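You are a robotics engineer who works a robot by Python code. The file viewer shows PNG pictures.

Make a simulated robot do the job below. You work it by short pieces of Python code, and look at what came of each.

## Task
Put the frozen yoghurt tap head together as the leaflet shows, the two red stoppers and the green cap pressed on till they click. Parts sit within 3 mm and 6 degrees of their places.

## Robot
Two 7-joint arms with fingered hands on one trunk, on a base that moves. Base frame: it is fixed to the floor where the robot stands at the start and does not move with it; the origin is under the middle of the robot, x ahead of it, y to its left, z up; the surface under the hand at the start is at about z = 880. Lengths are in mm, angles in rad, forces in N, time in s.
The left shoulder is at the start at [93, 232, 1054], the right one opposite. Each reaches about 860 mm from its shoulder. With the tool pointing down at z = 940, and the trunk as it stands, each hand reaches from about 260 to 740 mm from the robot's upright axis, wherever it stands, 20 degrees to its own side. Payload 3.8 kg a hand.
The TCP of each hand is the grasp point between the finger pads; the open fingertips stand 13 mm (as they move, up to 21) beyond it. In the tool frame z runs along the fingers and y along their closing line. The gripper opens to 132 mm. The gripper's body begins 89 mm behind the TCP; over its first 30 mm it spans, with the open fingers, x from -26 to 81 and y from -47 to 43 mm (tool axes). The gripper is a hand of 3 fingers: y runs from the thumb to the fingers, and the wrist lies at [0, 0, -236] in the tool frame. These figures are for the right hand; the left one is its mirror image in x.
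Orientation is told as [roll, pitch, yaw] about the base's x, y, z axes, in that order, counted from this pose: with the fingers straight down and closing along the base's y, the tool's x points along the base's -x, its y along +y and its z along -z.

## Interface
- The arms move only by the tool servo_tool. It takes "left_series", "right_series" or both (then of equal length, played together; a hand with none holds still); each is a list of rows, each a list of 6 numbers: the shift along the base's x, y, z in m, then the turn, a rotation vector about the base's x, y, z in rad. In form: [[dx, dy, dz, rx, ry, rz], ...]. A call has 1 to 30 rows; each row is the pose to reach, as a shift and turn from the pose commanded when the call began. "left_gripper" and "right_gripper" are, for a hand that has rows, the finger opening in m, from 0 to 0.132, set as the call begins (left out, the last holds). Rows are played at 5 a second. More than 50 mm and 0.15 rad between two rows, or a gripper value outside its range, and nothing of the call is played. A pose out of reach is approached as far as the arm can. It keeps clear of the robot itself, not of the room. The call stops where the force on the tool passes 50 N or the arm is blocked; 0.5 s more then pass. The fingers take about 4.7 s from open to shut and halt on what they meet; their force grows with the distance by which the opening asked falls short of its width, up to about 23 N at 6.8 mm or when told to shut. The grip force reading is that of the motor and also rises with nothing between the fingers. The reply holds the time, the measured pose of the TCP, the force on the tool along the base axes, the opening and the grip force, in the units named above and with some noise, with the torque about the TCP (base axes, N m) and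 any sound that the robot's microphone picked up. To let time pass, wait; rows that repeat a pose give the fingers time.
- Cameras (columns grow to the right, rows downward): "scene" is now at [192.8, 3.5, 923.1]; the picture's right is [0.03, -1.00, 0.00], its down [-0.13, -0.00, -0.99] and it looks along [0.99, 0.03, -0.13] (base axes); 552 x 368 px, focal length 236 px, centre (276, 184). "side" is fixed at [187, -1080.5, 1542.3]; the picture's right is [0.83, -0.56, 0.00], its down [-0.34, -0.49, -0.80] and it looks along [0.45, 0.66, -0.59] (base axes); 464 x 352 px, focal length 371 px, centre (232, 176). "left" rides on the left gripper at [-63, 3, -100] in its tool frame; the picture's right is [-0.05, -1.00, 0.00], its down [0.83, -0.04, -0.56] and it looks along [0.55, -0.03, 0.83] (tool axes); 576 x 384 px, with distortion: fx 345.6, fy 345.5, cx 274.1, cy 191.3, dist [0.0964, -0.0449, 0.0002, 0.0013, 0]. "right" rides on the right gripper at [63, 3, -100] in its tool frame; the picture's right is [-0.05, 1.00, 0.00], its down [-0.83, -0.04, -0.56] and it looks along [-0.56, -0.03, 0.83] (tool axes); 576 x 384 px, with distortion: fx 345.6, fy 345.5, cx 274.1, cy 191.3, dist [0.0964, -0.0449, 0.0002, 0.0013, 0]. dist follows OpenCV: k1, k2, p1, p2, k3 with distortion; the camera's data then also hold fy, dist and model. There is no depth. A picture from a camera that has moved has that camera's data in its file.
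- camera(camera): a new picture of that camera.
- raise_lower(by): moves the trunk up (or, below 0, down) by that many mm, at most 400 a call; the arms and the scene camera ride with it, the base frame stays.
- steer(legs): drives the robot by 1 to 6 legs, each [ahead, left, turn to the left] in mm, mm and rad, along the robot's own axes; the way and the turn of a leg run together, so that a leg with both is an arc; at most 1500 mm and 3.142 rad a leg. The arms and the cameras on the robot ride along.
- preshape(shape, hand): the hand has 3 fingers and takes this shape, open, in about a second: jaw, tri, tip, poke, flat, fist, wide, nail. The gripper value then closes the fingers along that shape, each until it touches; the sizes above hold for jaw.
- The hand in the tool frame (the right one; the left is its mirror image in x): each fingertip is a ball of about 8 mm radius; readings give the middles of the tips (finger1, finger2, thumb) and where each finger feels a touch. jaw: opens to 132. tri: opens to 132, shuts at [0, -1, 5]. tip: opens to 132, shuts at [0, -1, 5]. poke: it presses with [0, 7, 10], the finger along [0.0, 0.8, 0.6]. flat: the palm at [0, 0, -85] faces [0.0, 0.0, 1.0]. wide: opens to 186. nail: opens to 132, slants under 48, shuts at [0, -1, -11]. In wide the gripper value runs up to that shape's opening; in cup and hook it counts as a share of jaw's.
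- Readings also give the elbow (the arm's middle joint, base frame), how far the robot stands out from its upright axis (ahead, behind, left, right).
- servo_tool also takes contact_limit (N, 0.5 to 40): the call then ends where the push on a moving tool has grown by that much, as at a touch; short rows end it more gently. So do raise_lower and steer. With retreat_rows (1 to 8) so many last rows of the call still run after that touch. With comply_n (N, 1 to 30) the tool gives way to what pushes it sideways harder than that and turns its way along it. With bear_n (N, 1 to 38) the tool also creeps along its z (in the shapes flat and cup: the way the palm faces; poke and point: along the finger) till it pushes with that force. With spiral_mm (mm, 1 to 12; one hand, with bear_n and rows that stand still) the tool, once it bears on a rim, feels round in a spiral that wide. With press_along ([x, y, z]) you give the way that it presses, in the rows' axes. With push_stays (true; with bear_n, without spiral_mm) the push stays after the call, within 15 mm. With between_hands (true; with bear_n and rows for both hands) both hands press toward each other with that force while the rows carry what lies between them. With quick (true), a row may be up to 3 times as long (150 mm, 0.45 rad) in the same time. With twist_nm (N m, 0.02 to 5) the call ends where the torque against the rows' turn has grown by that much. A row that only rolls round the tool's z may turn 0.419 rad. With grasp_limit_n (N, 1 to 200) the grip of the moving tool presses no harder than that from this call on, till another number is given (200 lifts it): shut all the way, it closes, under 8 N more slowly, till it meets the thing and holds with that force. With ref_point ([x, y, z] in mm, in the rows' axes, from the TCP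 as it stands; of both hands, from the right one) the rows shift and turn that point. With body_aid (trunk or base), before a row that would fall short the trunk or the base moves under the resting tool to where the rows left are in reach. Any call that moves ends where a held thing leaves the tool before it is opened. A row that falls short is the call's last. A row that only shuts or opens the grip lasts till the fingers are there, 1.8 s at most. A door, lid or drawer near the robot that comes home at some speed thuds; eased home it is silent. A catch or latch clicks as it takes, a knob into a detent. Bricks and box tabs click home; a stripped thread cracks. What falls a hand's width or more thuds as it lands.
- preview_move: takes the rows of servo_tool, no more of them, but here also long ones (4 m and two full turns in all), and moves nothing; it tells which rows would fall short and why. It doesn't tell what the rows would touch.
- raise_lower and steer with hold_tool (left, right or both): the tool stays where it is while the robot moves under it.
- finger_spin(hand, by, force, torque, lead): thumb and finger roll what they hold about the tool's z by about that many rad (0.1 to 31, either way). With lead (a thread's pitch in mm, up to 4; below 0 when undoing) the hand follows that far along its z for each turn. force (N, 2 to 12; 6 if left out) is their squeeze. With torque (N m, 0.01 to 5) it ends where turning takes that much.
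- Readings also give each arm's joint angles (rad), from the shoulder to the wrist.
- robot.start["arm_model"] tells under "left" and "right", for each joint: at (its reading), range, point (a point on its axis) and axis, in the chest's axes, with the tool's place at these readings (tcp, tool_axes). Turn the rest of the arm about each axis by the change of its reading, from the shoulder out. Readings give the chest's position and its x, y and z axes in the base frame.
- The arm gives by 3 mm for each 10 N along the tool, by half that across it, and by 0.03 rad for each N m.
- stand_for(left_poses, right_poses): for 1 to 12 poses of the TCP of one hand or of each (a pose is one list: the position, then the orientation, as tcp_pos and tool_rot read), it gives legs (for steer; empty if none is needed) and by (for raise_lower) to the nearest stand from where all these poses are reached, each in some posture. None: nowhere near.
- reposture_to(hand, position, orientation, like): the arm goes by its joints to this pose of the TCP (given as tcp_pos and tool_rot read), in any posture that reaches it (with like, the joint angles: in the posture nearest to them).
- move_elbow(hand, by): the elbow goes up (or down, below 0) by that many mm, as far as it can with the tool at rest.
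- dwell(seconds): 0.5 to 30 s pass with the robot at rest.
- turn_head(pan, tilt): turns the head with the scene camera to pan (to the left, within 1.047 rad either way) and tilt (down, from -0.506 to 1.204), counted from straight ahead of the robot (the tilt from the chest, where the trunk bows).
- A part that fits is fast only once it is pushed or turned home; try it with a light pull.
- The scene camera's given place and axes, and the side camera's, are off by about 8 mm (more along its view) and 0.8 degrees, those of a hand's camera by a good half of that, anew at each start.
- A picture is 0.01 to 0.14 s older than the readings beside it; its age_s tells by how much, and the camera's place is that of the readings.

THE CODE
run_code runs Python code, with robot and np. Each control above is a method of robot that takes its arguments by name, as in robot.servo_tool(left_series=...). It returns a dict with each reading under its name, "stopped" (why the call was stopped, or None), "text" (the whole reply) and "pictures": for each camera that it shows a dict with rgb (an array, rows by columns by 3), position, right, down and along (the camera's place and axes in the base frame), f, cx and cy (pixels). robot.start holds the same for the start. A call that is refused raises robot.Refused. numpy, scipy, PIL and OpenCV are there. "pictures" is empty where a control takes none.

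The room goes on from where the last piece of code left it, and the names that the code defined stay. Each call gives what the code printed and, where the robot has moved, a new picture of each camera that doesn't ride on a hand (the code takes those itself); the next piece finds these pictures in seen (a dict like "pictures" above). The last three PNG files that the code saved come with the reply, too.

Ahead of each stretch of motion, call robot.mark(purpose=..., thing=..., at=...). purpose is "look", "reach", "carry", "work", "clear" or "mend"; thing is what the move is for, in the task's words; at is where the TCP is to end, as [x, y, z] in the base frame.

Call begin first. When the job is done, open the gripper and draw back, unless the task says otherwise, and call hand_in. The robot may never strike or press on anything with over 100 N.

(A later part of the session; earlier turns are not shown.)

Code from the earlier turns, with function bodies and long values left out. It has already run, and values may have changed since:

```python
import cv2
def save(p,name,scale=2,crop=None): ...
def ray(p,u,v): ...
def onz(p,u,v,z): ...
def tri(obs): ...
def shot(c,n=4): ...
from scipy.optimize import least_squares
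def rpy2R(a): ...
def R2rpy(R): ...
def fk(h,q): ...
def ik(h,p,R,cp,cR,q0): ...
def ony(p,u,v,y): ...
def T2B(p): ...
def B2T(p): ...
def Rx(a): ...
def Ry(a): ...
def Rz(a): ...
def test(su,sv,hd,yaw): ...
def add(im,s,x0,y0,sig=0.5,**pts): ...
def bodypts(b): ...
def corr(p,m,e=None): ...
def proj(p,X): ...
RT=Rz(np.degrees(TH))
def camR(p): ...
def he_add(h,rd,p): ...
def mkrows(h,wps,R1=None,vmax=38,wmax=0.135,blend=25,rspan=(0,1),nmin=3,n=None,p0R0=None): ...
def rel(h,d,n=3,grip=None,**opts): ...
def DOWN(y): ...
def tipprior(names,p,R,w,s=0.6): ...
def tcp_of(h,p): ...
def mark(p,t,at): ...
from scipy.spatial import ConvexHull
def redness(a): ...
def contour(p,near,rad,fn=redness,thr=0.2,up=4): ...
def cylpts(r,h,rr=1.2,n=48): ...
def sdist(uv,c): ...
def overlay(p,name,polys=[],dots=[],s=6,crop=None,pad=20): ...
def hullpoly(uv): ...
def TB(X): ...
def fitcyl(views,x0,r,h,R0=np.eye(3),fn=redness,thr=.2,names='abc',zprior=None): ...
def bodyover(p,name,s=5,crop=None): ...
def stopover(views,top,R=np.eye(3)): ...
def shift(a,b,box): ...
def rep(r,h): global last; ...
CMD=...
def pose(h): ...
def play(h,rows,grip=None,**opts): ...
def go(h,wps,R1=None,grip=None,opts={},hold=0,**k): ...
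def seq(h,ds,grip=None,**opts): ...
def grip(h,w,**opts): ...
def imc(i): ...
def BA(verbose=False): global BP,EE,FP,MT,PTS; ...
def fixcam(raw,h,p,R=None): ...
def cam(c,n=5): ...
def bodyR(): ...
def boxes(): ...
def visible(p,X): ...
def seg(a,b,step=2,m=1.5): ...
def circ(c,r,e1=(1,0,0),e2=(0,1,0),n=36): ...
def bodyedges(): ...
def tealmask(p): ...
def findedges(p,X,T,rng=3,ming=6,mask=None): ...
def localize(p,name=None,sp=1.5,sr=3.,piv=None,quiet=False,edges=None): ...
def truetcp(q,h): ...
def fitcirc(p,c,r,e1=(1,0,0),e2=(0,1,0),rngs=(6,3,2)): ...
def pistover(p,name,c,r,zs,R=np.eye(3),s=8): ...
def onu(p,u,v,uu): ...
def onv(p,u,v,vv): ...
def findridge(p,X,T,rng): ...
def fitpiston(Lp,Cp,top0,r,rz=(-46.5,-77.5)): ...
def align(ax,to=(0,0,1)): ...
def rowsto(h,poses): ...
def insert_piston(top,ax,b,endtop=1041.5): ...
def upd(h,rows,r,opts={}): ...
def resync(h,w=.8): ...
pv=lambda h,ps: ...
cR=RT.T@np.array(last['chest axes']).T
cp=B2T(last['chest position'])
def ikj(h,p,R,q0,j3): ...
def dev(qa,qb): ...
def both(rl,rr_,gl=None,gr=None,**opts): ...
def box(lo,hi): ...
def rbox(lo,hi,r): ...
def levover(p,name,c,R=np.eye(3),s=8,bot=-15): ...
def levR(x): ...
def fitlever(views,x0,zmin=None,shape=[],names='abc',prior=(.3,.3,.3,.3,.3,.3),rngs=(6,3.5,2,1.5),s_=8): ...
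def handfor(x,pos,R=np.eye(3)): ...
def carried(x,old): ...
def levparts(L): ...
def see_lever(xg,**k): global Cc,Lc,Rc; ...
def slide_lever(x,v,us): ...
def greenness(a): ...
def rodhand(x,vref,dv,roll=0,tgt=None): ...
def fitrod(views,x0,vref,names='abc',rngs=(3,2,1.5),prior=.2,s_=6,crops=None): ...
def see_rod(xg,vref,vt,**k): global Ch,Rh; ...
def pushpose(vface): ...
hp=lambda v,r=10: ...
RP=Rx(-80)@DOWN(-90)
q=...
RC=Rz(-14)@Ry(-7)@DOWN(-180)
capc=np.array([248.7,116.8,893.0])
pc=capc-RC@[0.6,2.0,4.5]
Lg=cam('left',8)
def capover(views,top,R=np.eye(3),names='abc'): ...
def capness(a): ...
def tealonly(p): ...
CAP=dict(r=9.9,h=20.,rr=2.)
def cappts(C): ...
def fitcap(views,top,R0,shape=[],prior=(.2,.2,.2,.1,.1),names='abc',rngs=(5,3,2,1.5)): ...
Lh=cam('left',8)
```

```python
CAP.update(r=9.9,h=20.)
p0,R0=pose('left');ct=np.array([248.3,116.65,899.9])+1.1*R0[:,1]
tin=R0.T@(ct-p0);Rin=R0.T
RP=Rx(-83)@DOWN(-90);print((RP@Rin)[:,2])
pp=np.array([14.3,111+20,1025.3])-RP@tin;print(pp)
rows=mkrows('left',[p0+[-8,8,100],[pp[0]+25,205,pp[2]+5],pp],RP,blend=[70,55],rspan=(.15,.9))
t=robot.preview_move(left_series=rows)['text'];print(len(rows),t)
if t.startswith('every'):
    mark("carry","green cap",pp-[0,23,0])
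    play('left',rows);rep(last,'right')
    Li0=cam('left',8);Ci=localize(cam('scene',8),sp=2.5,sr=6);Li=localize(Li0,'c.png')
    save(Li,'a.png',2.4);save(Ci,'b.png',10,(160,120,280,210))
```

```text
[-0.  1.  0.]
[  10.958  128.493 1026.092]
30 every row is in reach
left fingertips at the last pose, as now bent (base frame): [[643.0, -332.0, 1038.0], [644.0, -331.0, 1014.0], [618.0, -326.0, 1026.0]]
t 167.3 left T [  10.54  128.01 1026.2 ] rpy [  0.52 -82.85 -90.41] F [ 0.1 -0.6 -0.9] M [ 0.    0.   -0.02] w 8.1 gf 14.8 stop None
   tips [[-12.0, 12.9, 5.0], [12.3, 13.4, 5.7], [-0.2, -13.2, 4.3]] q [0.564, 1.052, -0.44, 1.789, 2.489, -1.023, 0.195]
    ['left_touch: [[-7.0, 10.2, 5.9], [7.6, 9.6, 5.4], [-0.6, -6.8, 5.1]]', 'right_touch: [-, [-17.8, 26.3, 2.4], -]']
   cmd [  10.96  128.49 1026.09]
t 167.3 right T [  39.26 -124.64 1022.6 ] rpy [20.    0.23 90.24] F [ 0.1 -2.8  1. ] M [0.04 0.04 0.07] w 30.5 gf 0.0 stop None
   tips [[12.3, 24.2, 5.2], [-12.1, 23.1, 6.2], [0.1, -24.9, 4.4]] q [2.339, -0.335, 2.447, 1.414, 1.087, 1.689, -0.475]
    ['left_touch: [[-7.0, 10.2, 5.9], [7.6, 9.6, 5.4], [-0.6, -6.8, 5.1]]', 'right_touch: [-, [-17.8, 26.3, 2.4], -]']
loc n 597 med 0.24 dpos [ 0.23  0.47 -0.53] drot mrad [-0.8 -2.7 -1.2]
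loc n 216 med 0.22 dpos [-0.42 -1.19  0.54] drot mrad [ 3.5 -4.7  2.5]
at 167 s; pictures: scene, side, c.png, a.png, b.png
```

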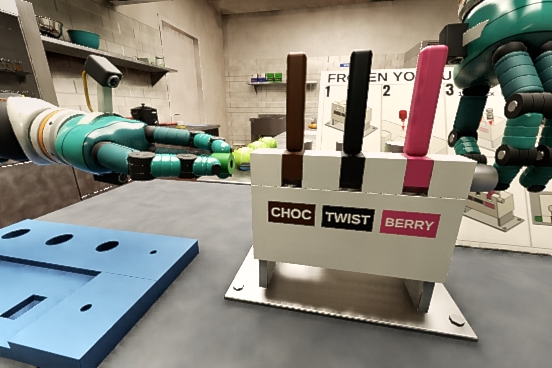

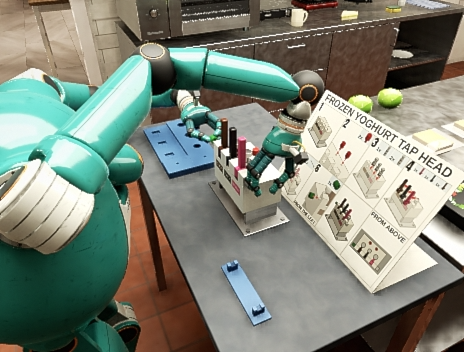

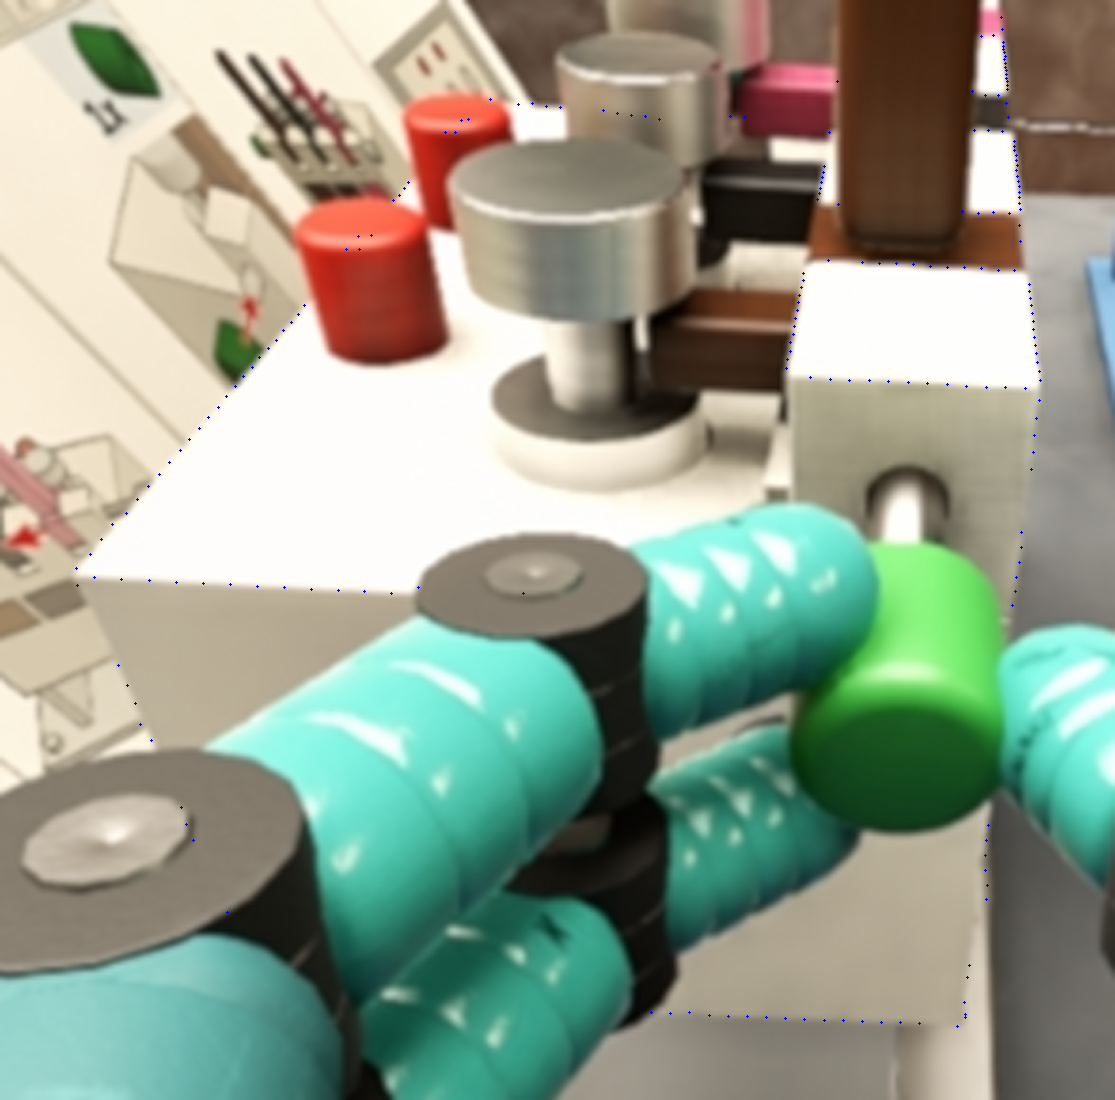

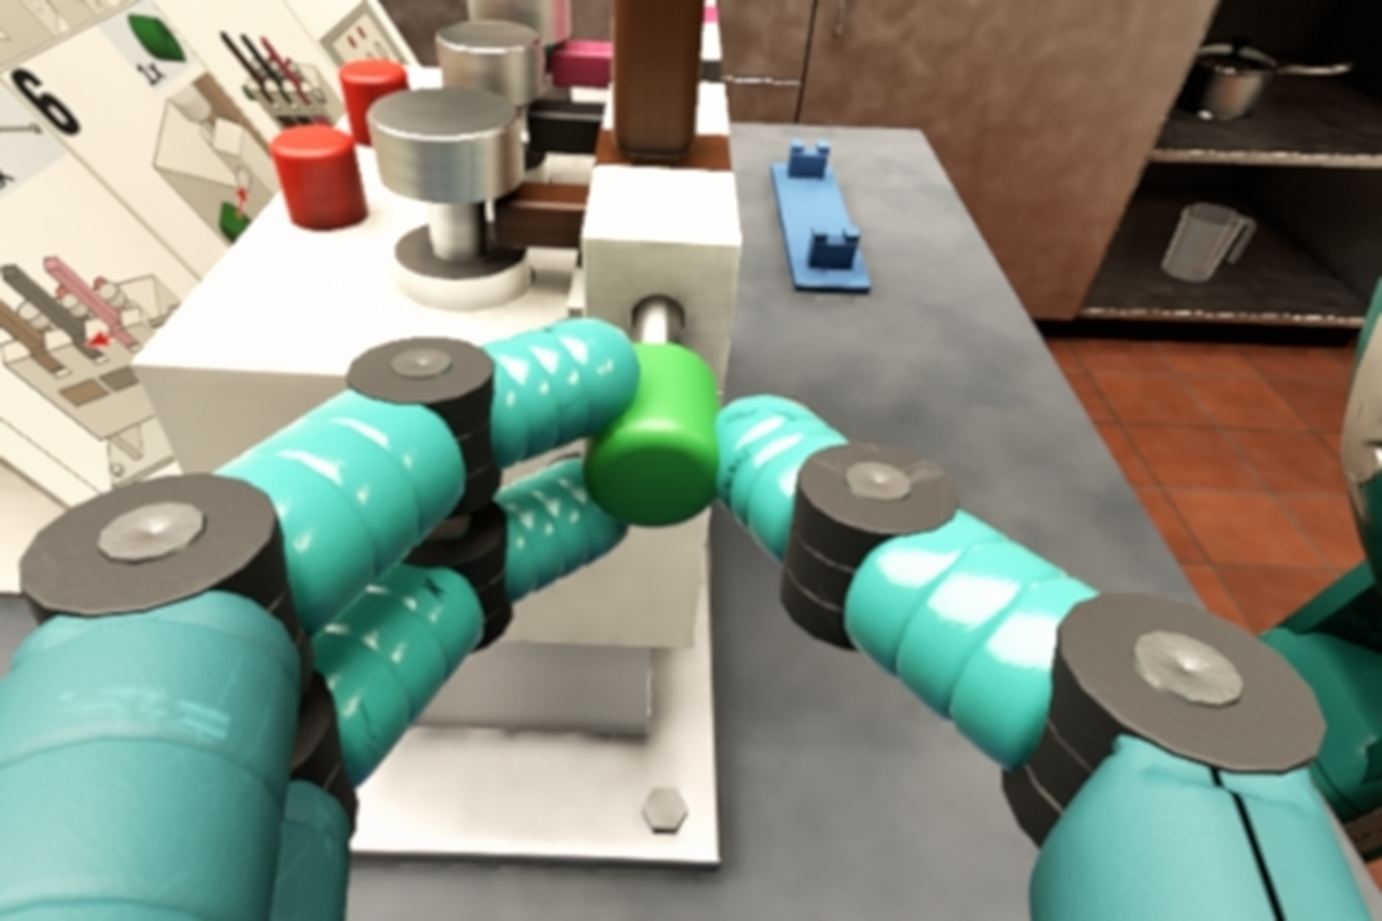

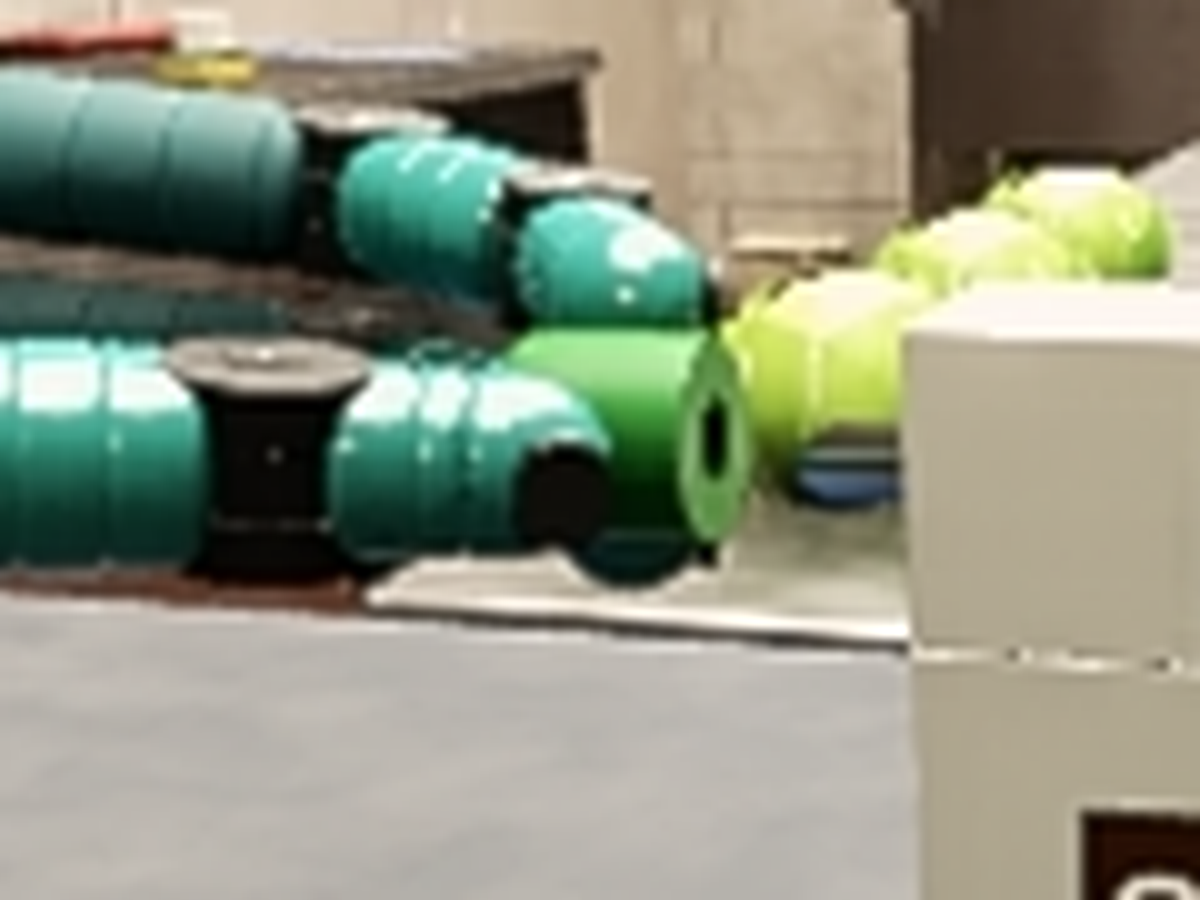

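```python
tp=truetcp(Li,'left');print(tp[0])
g=tp[0]+tp[1]@tin
print('guess',g,'mouth by scene',onu(Ci,160+71.5,120+43.8,14.2),'rod tip',onu(Ci,160+80.3,120+46.6,14.2),onu(Ci,160+88,120+46.7,14.2))
ct,cRm=fitcap([(Li,[(25,105),(185,325)]),(Ci,[(290,130)])],g,tp[1]@Rin,prior=(.2,.2,.2,.15,.15),rngs=(4,2.5,1.5))
print('mouth circle',fitcirc(dict(Ci,rgb=Ci['rgb'][...,[1,1,1]]),T2B(ct-20*cRm[:,2]),4.3,(1,0,0),(0,0,1),(2,1.5)))
for u in (14.2,):
    A=TB(np.concatenate([circ(np.array([u,v,1025.1]),3.95,(1,0,0),(0,0,1),48)[0] for v in(87.4,98)]))
    overlay(Li,'c.png',[hullpoly(proj(Li,A)),proj(Li,TB(circ(np.array([14.3,87.4,1025.45]),4.5,(1,0,0),(0,0,1),48)[0]))],s=20,pad=12)
```

```text
[  11.105  127.554 1026.316]
guess [  14.444  130.072 1025.549] mouth by scene [  14.2    110.563 1026.239] rod tip [  14.2    101.67  1023.888] [  14.2     93.867 1024.175]
cap [  14.07  130.08 1026.14   -2.62    0.32] mouth [  15.03  110.11 1025.96] axis [-0.048  0.999  0.009] 0.18 113
mouth circle (array([  13.15,  110.11, 1026.31]), np.float64(3.68), np.int64(72), np.float64(0.08))
at 167 s; pictures: a.png, b.png, c.png
```

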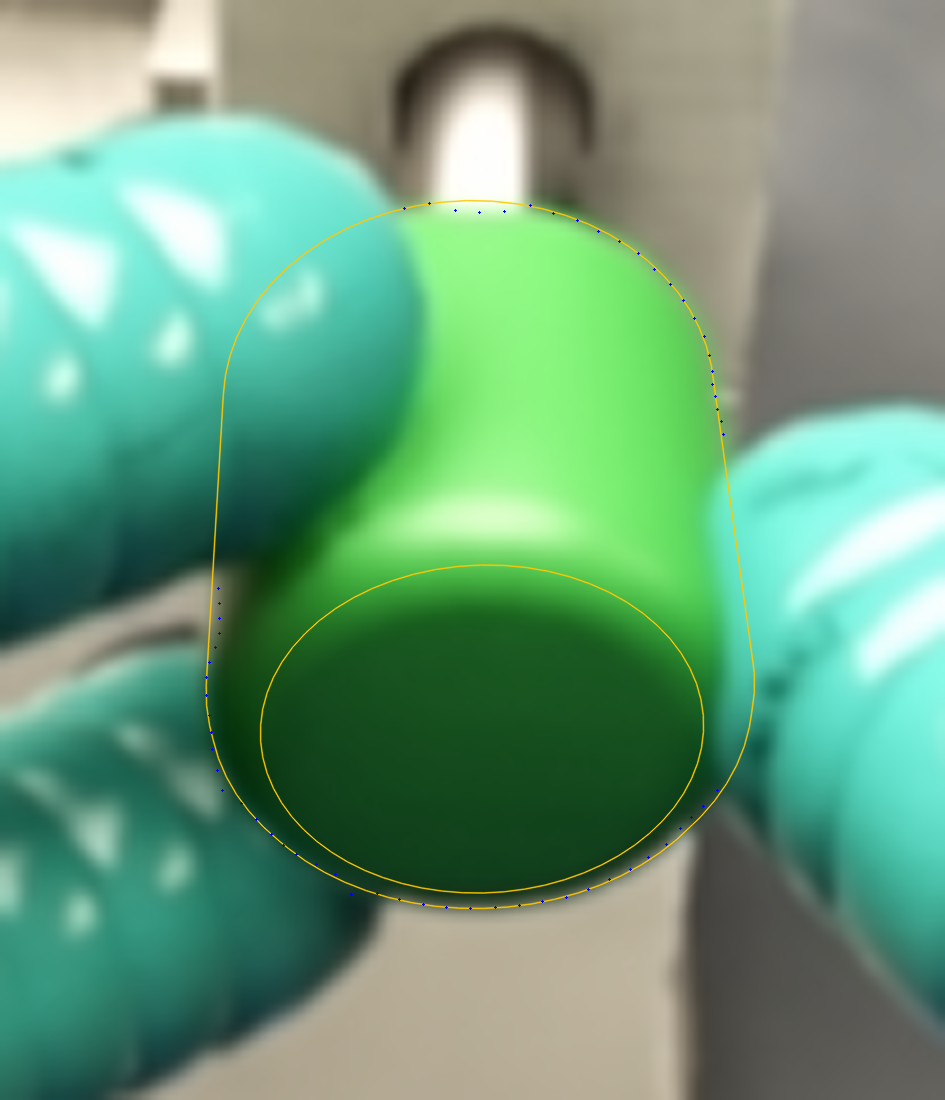

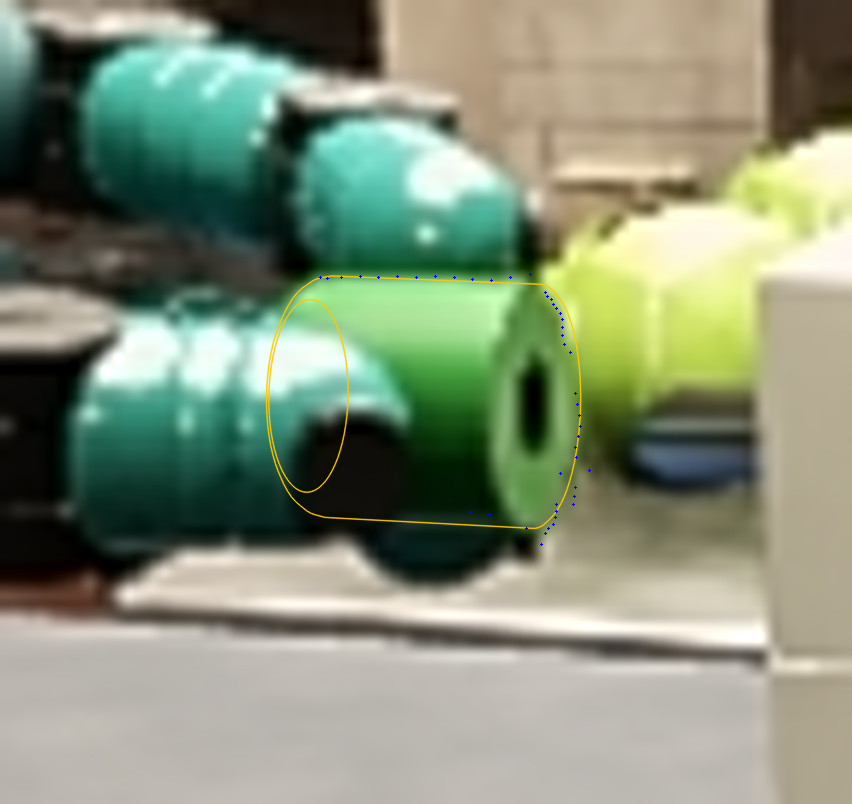

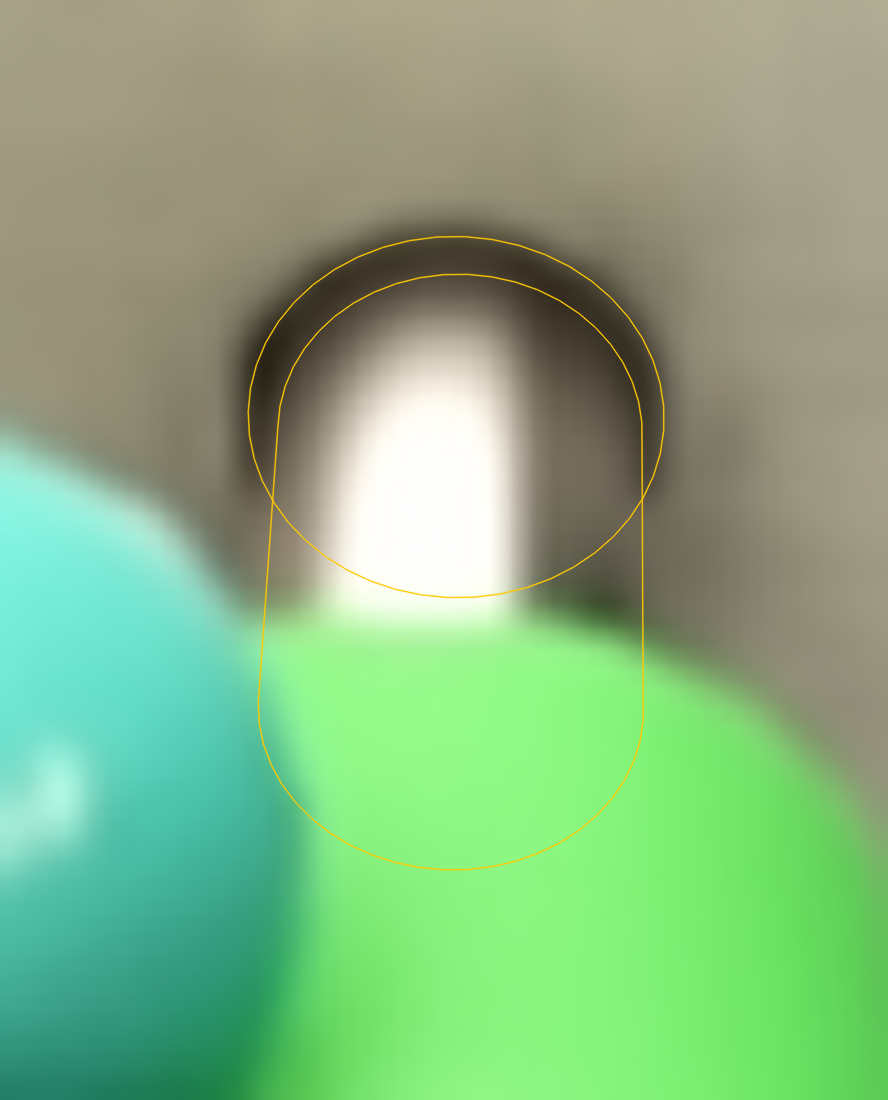

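```python
mouth=np.array([14.9,110.3,1026.1]);axc=np.array([-.035,1,.005]);axc/=np.linalg.norm(axc)
p0,R0=pose('left');dR=align(axc,(0,1,0));offc=dR@(p0-mouth);R1=dR@R0
capat=lambda v:np.array([14.3,v,1024.35])+offc
mark("work","green cap",capat(87.5))
rl=mkrows('left',[capat(104)],R1,n=3)
both(rl,[list(RT@np.array([0,d,0])/1000)+[0,0,0] for d in(.6,1.3,1.8)])
Li=localize(cam('left',6));Ci=localize(cam('scene',6),sp=2.5,sr=6)
ct,cRm=fitcap([(Li,[(25,105),(185,325)]),(Ci,[(60,130)])],[14.3,124,1024.35],Rx(-90),prior=(.2,.2,.2,.15,.15),rngs=(4,2.5,1.5))
```

```text
t 168.4 left T [   9.64  121.69 1024.9 ] rpy [  1.72 -83.31 -93.39] F [ 0.2  0.1 -0.1] M [ 0.02  0.03 -0.01] w 8.1 gf 14.1 stop None
   tips [[-12.0, 12.9, 5.0], [12.3, 13.4, 5.7], [-0.2, -13.2, 4.3]] q [0.588, 1.026, -0.456, 1.763, 2.487, -1.054, 0.185]
    ['left_touch: [[-7.8, 9.7, 5.5], [8.2, 8.8, 4.7], [0.3, -6.8, 5.0]]', 'right_touch: [-, [-19.2, 27.0, 0.8], -]']
t 168.4 right T [  37.26 -123.54 1020.9 ] rpy [19.88  0.29 90.3 ] F [ 0.2 -5.  -0.9] M [ 0.01 -0.06  0.13] w 31.4 gf 0.0 stop None
   tips [[12.3, 24.2, 5.2], [-11.8, 24.1, 4.9], [0.1, -24.9, 4.4]] q [2.34, -0.337, 2.447, 1.412, 1.087, 1.689, -0.475]
    ['left_touch: [[-7.8, 9.7, 5.5], [8.2, 8.8, 4.7], [0.3, -6.8, 5.0]]', 'right_touch: [-, [-19.2, 27.0, 0.8], -]']
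loc n 225 med 0.3 dpos [-1.11 -1.85  0.35] drot mrad [ 2.3 -6.5  2.5]
loc n 595 med 0.24 dpos [ 0.17  0.22 -0.55] drot mrad [-0.4 -3.1 -0.5]
cap [  13.69  122.83 1023.97    0.3    -0.24] mouth [  13.77  102.83 1023.86] axis [-0.004  1.     0.005] 0.15 78
at 168 s; pictures: scene, side, a.png, b.png
```

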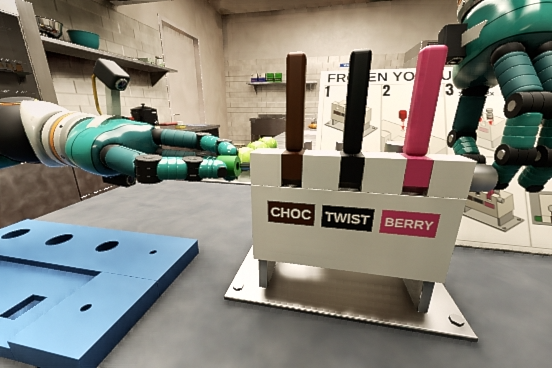

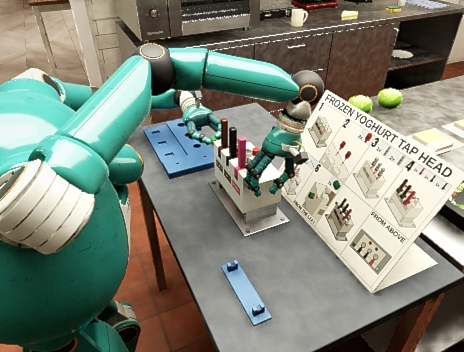

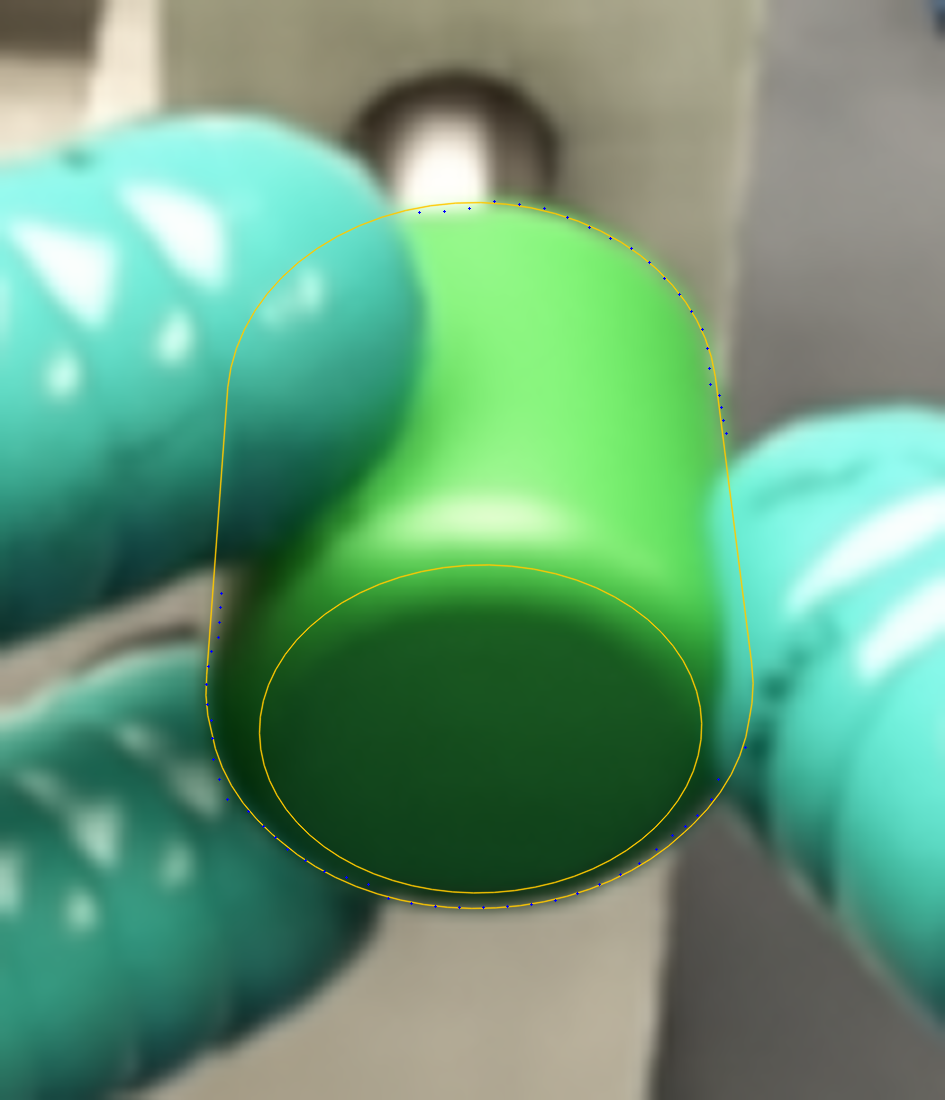

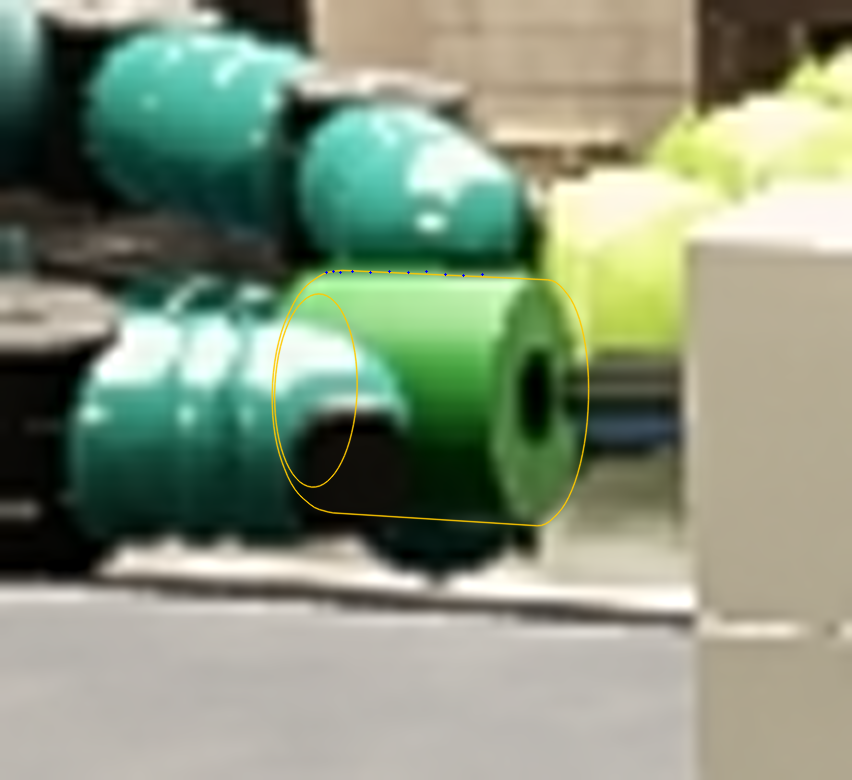

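```python
seq('left',[(.5,-.8,.1)]+[(.5,-d,.1) for d in (2.3,4,6.5,9,11.5,13.5,15,16.3,17.5)],contact_limit=9);rep(last,'right')
Li=localize(cam('left',6));Ci=localize(cam('scene',6),sp=2.5,sr=6)
save(Li,'a.png',6,(190,90,380,260));save(Ci,'b.png',4,(180,110,530,220))
```

```text
t 170.7 left T [  12.33  108.15 1024.2 ] rpy [  2.12 -82.96 -93.68] F [0.3 7.4 0.6] M [-0.03 -0.    0.  ] w 8.3 gf 15.0 stop None
   tips [[-12.0, 12.9, 5.0], [11.6, 12.8, 5.8], [-0.2, -13.2, 4.3]] q [0.606, 1.007, -0.476, 1.78, 2.459, -1.019, 0.209]
    ['left_touch: [[-8.0, 9.9, 6.0], [8.3, 9.7, 5.4], [-0.3, -7.7, 6.1]]', 'right_touch: [-, [-17.0, 27.4, 2.1], -]']
   cmd [  11.5   104.82 1024.35]
t 170.7 right T [  37.13 -123.36 1021.1 ] rpy [19.82  0.52 90.41] F [ 0.  -6.6  0.3] M [0.06 0.01 0.17] w 31.1 gf 0.0 stop None
   tips [[12.3, 24.2, 5.2], [-11.8, 24.1, 4.9], [0.1, -24.9, 4.4]] q [2.34, -0.337, 2.447, 1.414, 1.087, 1.689, -0.476]
    ['left_touch: [[-8.0, 9.9, 6.0], [8.3, 9.7, 5.4], [-0.3, -7.7, 6.1]]', 'right_touch: [-, [-17.0, 27.4, 2.1], -]']
loc n 211 med 0.38 dpos [-1.17  2.05  0.58] drot mrad [ 2.3 -7.4  4.7]
loc n 593 med 0.24 dpos [ 0.29  0.2  -0.63] drot mrad [-0.6 -3.  -1. ]
at 171 s; pictures: scene, side, a.png, b.png
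```

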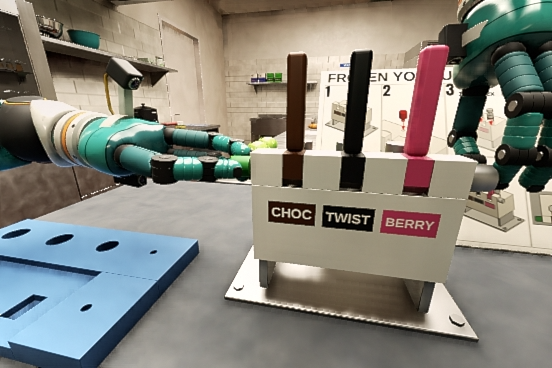

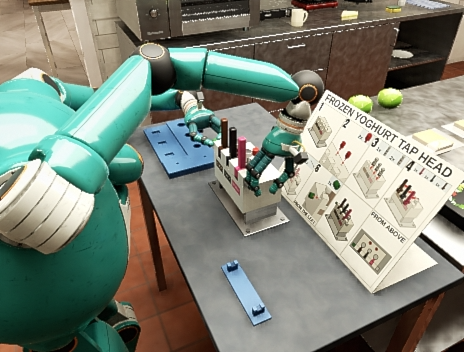

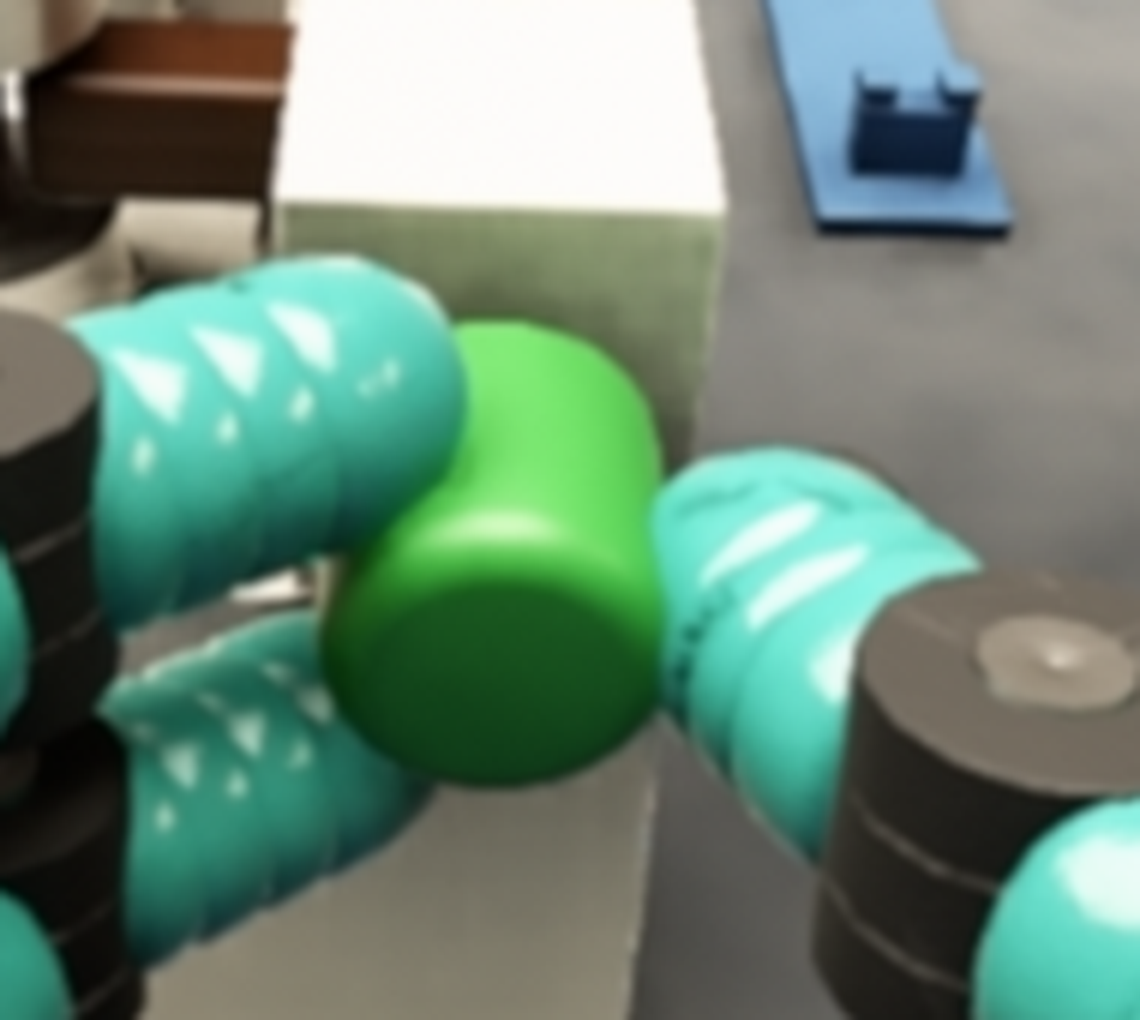

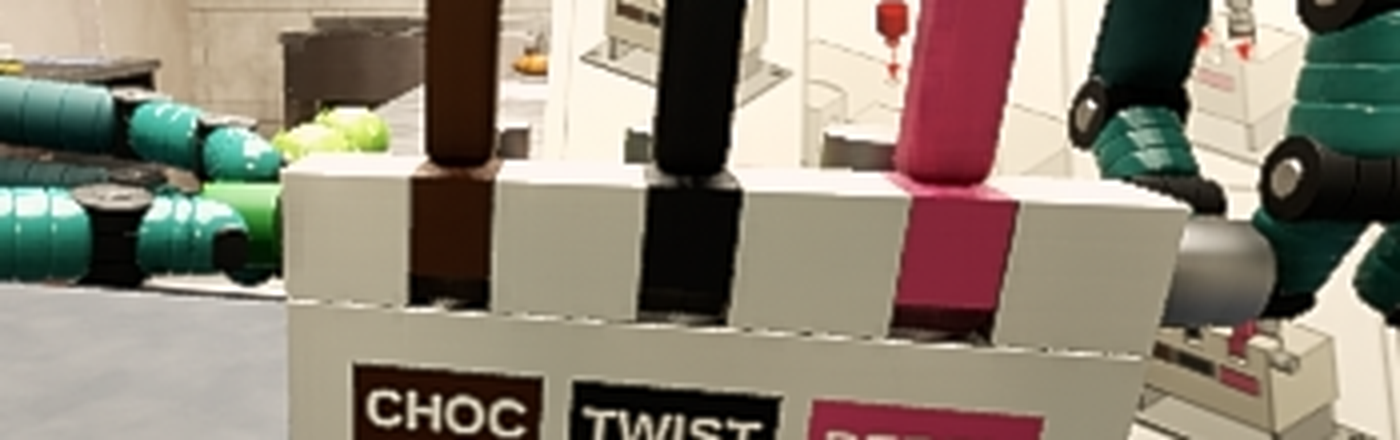

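```python
def vrows(ds): return [list(RT@np.array([0,d,0])/1000)+[0,0,0] for d in ds]
both(vrows([-.7,-1.4,-2.0,-2.0]),vrows([.8,1.6,2.2,2.2]))
Li=localize(cam('left',6),sp=4);Ci=localize(cam('scene',6),sp=2.5,sr=6);print(truetcp(Li,'left')[0])
save(Li,'a.png',6,(190,90,380,260));save(Ci,'b.png',4,(180,110,530,220))
```

```text
t 171.6 left T [  11.65  107.33 1025.5 ] rpy [  2.41 -83.25 -93.97] F [-0.9 10.4  2.7] M [-0.04 -0.02  0.03] w 8.4 gf 14.9 stop None
   tips [[-12.0, 12.9, 5.0], [11.6, 12.8, 5.8], [-0.2, -13.2, 4.3]] q [0.609, 1.002, -0.478, 1.777, 2.457, -1.018, 0.209]
    ['left_touch: [[-6.3, 9.8, 6.9], [7.3, 8.6, 4.9], [-0.6, -7.4, 4.8]]', 'right_touch: [-, [-16.7, 27.8, 1.7], -]', 'heard: snap']
t 171.6 right T [  37.31 -123.84 1021.9 ] rpy [19.82  0.4  90.64] F [ -0.7 -11.1  -0.2] M [0.1  0.05 0.29] w 31.3 gf 0.1 stop None
   tips [[12.3, 24.2, 5.2], [-11.8, 24.1, 4.9], [0.1, -24.9, 4.4]] q [2.339, -0.339, 2.447, 1.41, 1.086, 1.689, -0.475]
    ['left_touch: [[-6.3, 9.8, 6.9], [7.3, 8.6, 4.9], [-0.6, -7.4, 4.8]]', 'right_touch: [-, [-16.7, 27.8, 1.7], -]', 'heard: snap']
loc n 219 med 0.26 dpos [-0.47  2.59  0.62] drot mrad [ 1.4 -7.6  6.4]
loc n 595 med 0.25 dpos [ 0.13  0.3  -0.54] drot mrad [-0.5 -3.3 -0.5]
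[  12.149  105.467 1024.801]
at 172 s; pictures: scene, side, a.png, b.png
```

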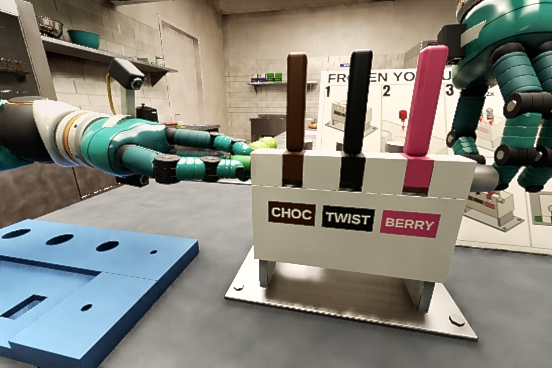

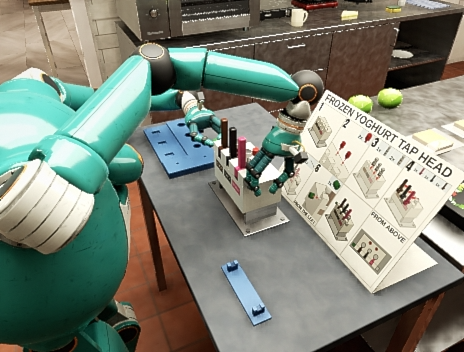

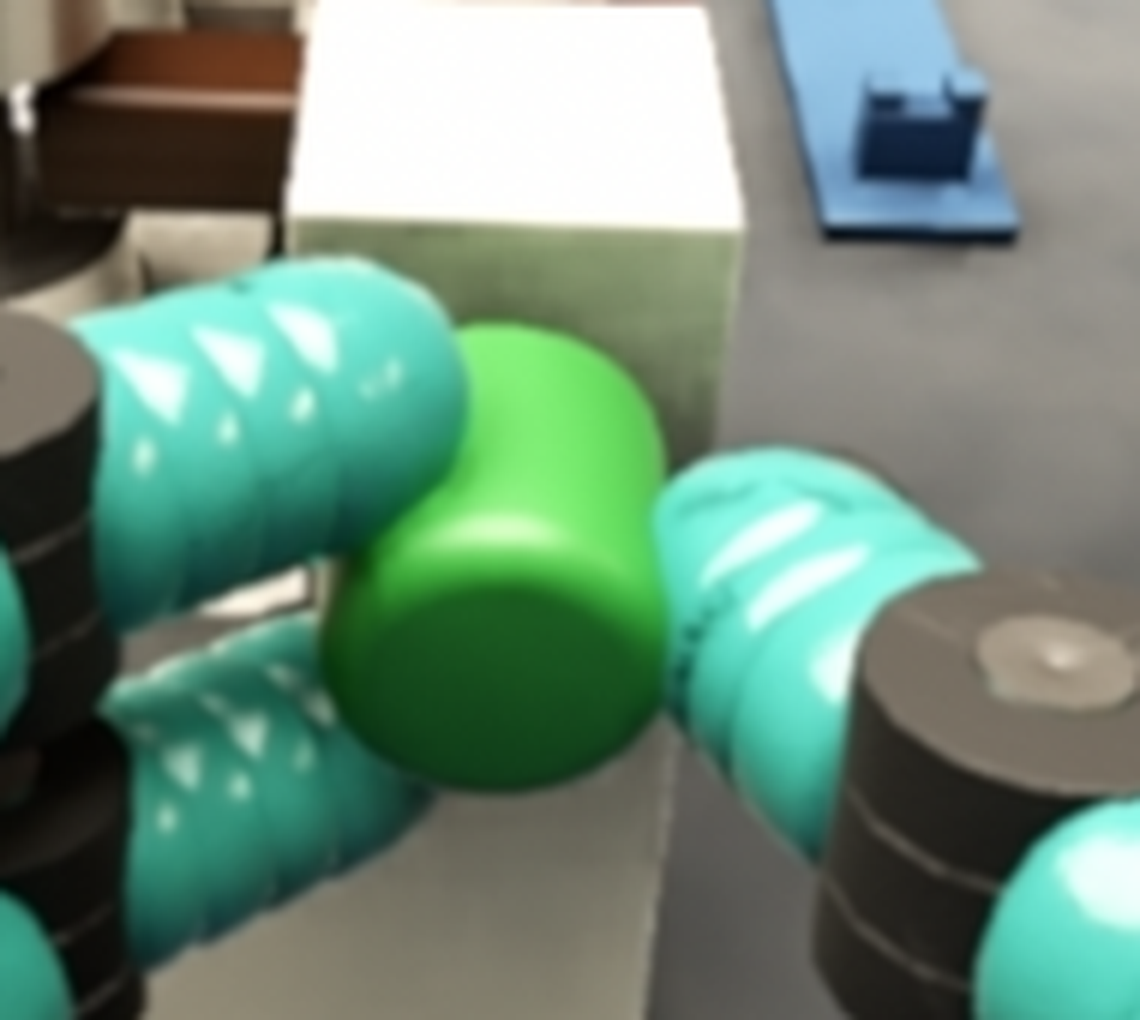

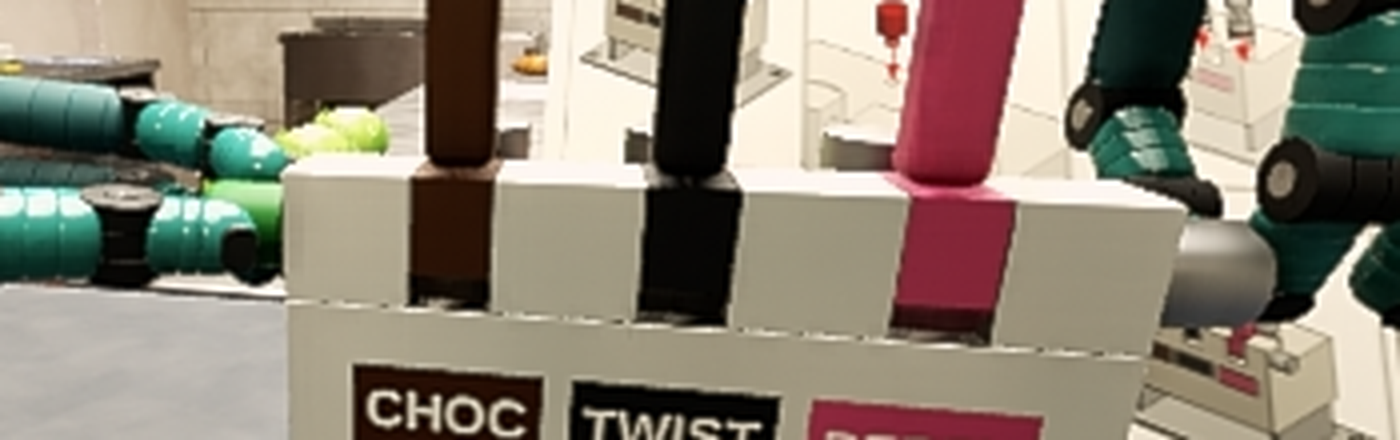

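```python
import inspect
print(CMD)
print(last['text'])
p=robot.camera(camera='left')['pictures']['left']
save(p,'a.png',2,(0,0,576,384))
p=robot.camera(camera='right')['pictures']['right']
save(p,'b.png',2,(0,0,576,384))
p=robot.camera(camera='scene')['pictures']['scene']
save(p,'c.png',2,(0,0,552,368))
```

```text
{'left': [array([  11.496,  102.82 , 1024.351]), array([[ 0.004,  0.999, -0.035],
       [ 0.117, -0.035, -0.993],
       [-0.993,  0.   , -0.117]])], 'right': [array([  37.733, -119.533, 1021.506]), array([[-0.001, -0.94 , -0.342],
       [-1.   ,  0.002, -0.003],
       [ 0.004,  0.342, -0.94 ]])]}
time: 171.6
left_tcp_pos: [629.1, -345.4, 1025.5]
left_tool_rot: [0.042, -1.453, -1.8]
left_contact_force: [0.8, 10.4, 2.7]
left_moment: [-0.04, -0.01, 0.03]
left_grip_width: 8.4
left_grip_force: 14.9
left_shape: jaw
left_fingertips: [[-12.0, 12.9, 5.0], [11.6, 12.8, 5.8], [-0.2, -13.2, 4.3]]
left_touch: [[-6.3, 9.8, 6.9], [7.3, 8.6, 4.9], [-0.6, -7.4, 4.8]]
left_joint angles: [0.609, 1.002, -0.478, 1.777, 2.457, -1.018, 0.209]
left_elbow: [440.1, 74.0, 1028.2]
right_tcp_pos: [617.6, -577.7, 1021.9]
right_tool_rot: [0.346, 0.007, 1.422]
right_contact_force: [-2.5, -10.8, -0.2]
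right_moment: [0.11, 0.03, 0.29]
right_grip_width: 31.3
right_grip_force: 0.1
right_shape: jaw
right_fingertips: [[12.3, 24.2, 5.2], [-11.8, 24.1, 4.9], [0.1, -24.9, 4.4]]
right_touch: [-, [-16.7, 27.8, 1.7], -]
right_joint angles: [2.339, -0.339, 2.447, 1.41, 1.086, 1.689, -0.475]
right_elbow: [445.6, -436.4, 1291.2]
left joints allow a turn about the tool's z of: [3.491, -2.967]
right joints allow a turn about the tool's z of: [3.491, -2.443]
trunk travel left (down, up): [-478.0, 4.0]
robot x, y, heading: [200.4, -385.6, -0.154]
stands out: [580.0, 280.0, 567.0, 319.0]
chest position: [186.5, -383.5, 1180.8]
chest axes: [[0.9785, -0.1531, -0.1385], [0.1546, 0.988, 0.0001], [0.1368, -0.0215, 0.9904]]
head pan, tilt: [0.202, 0.302]
heard: snap
at 172 s; pictures: a.png, b.png, c.png
```

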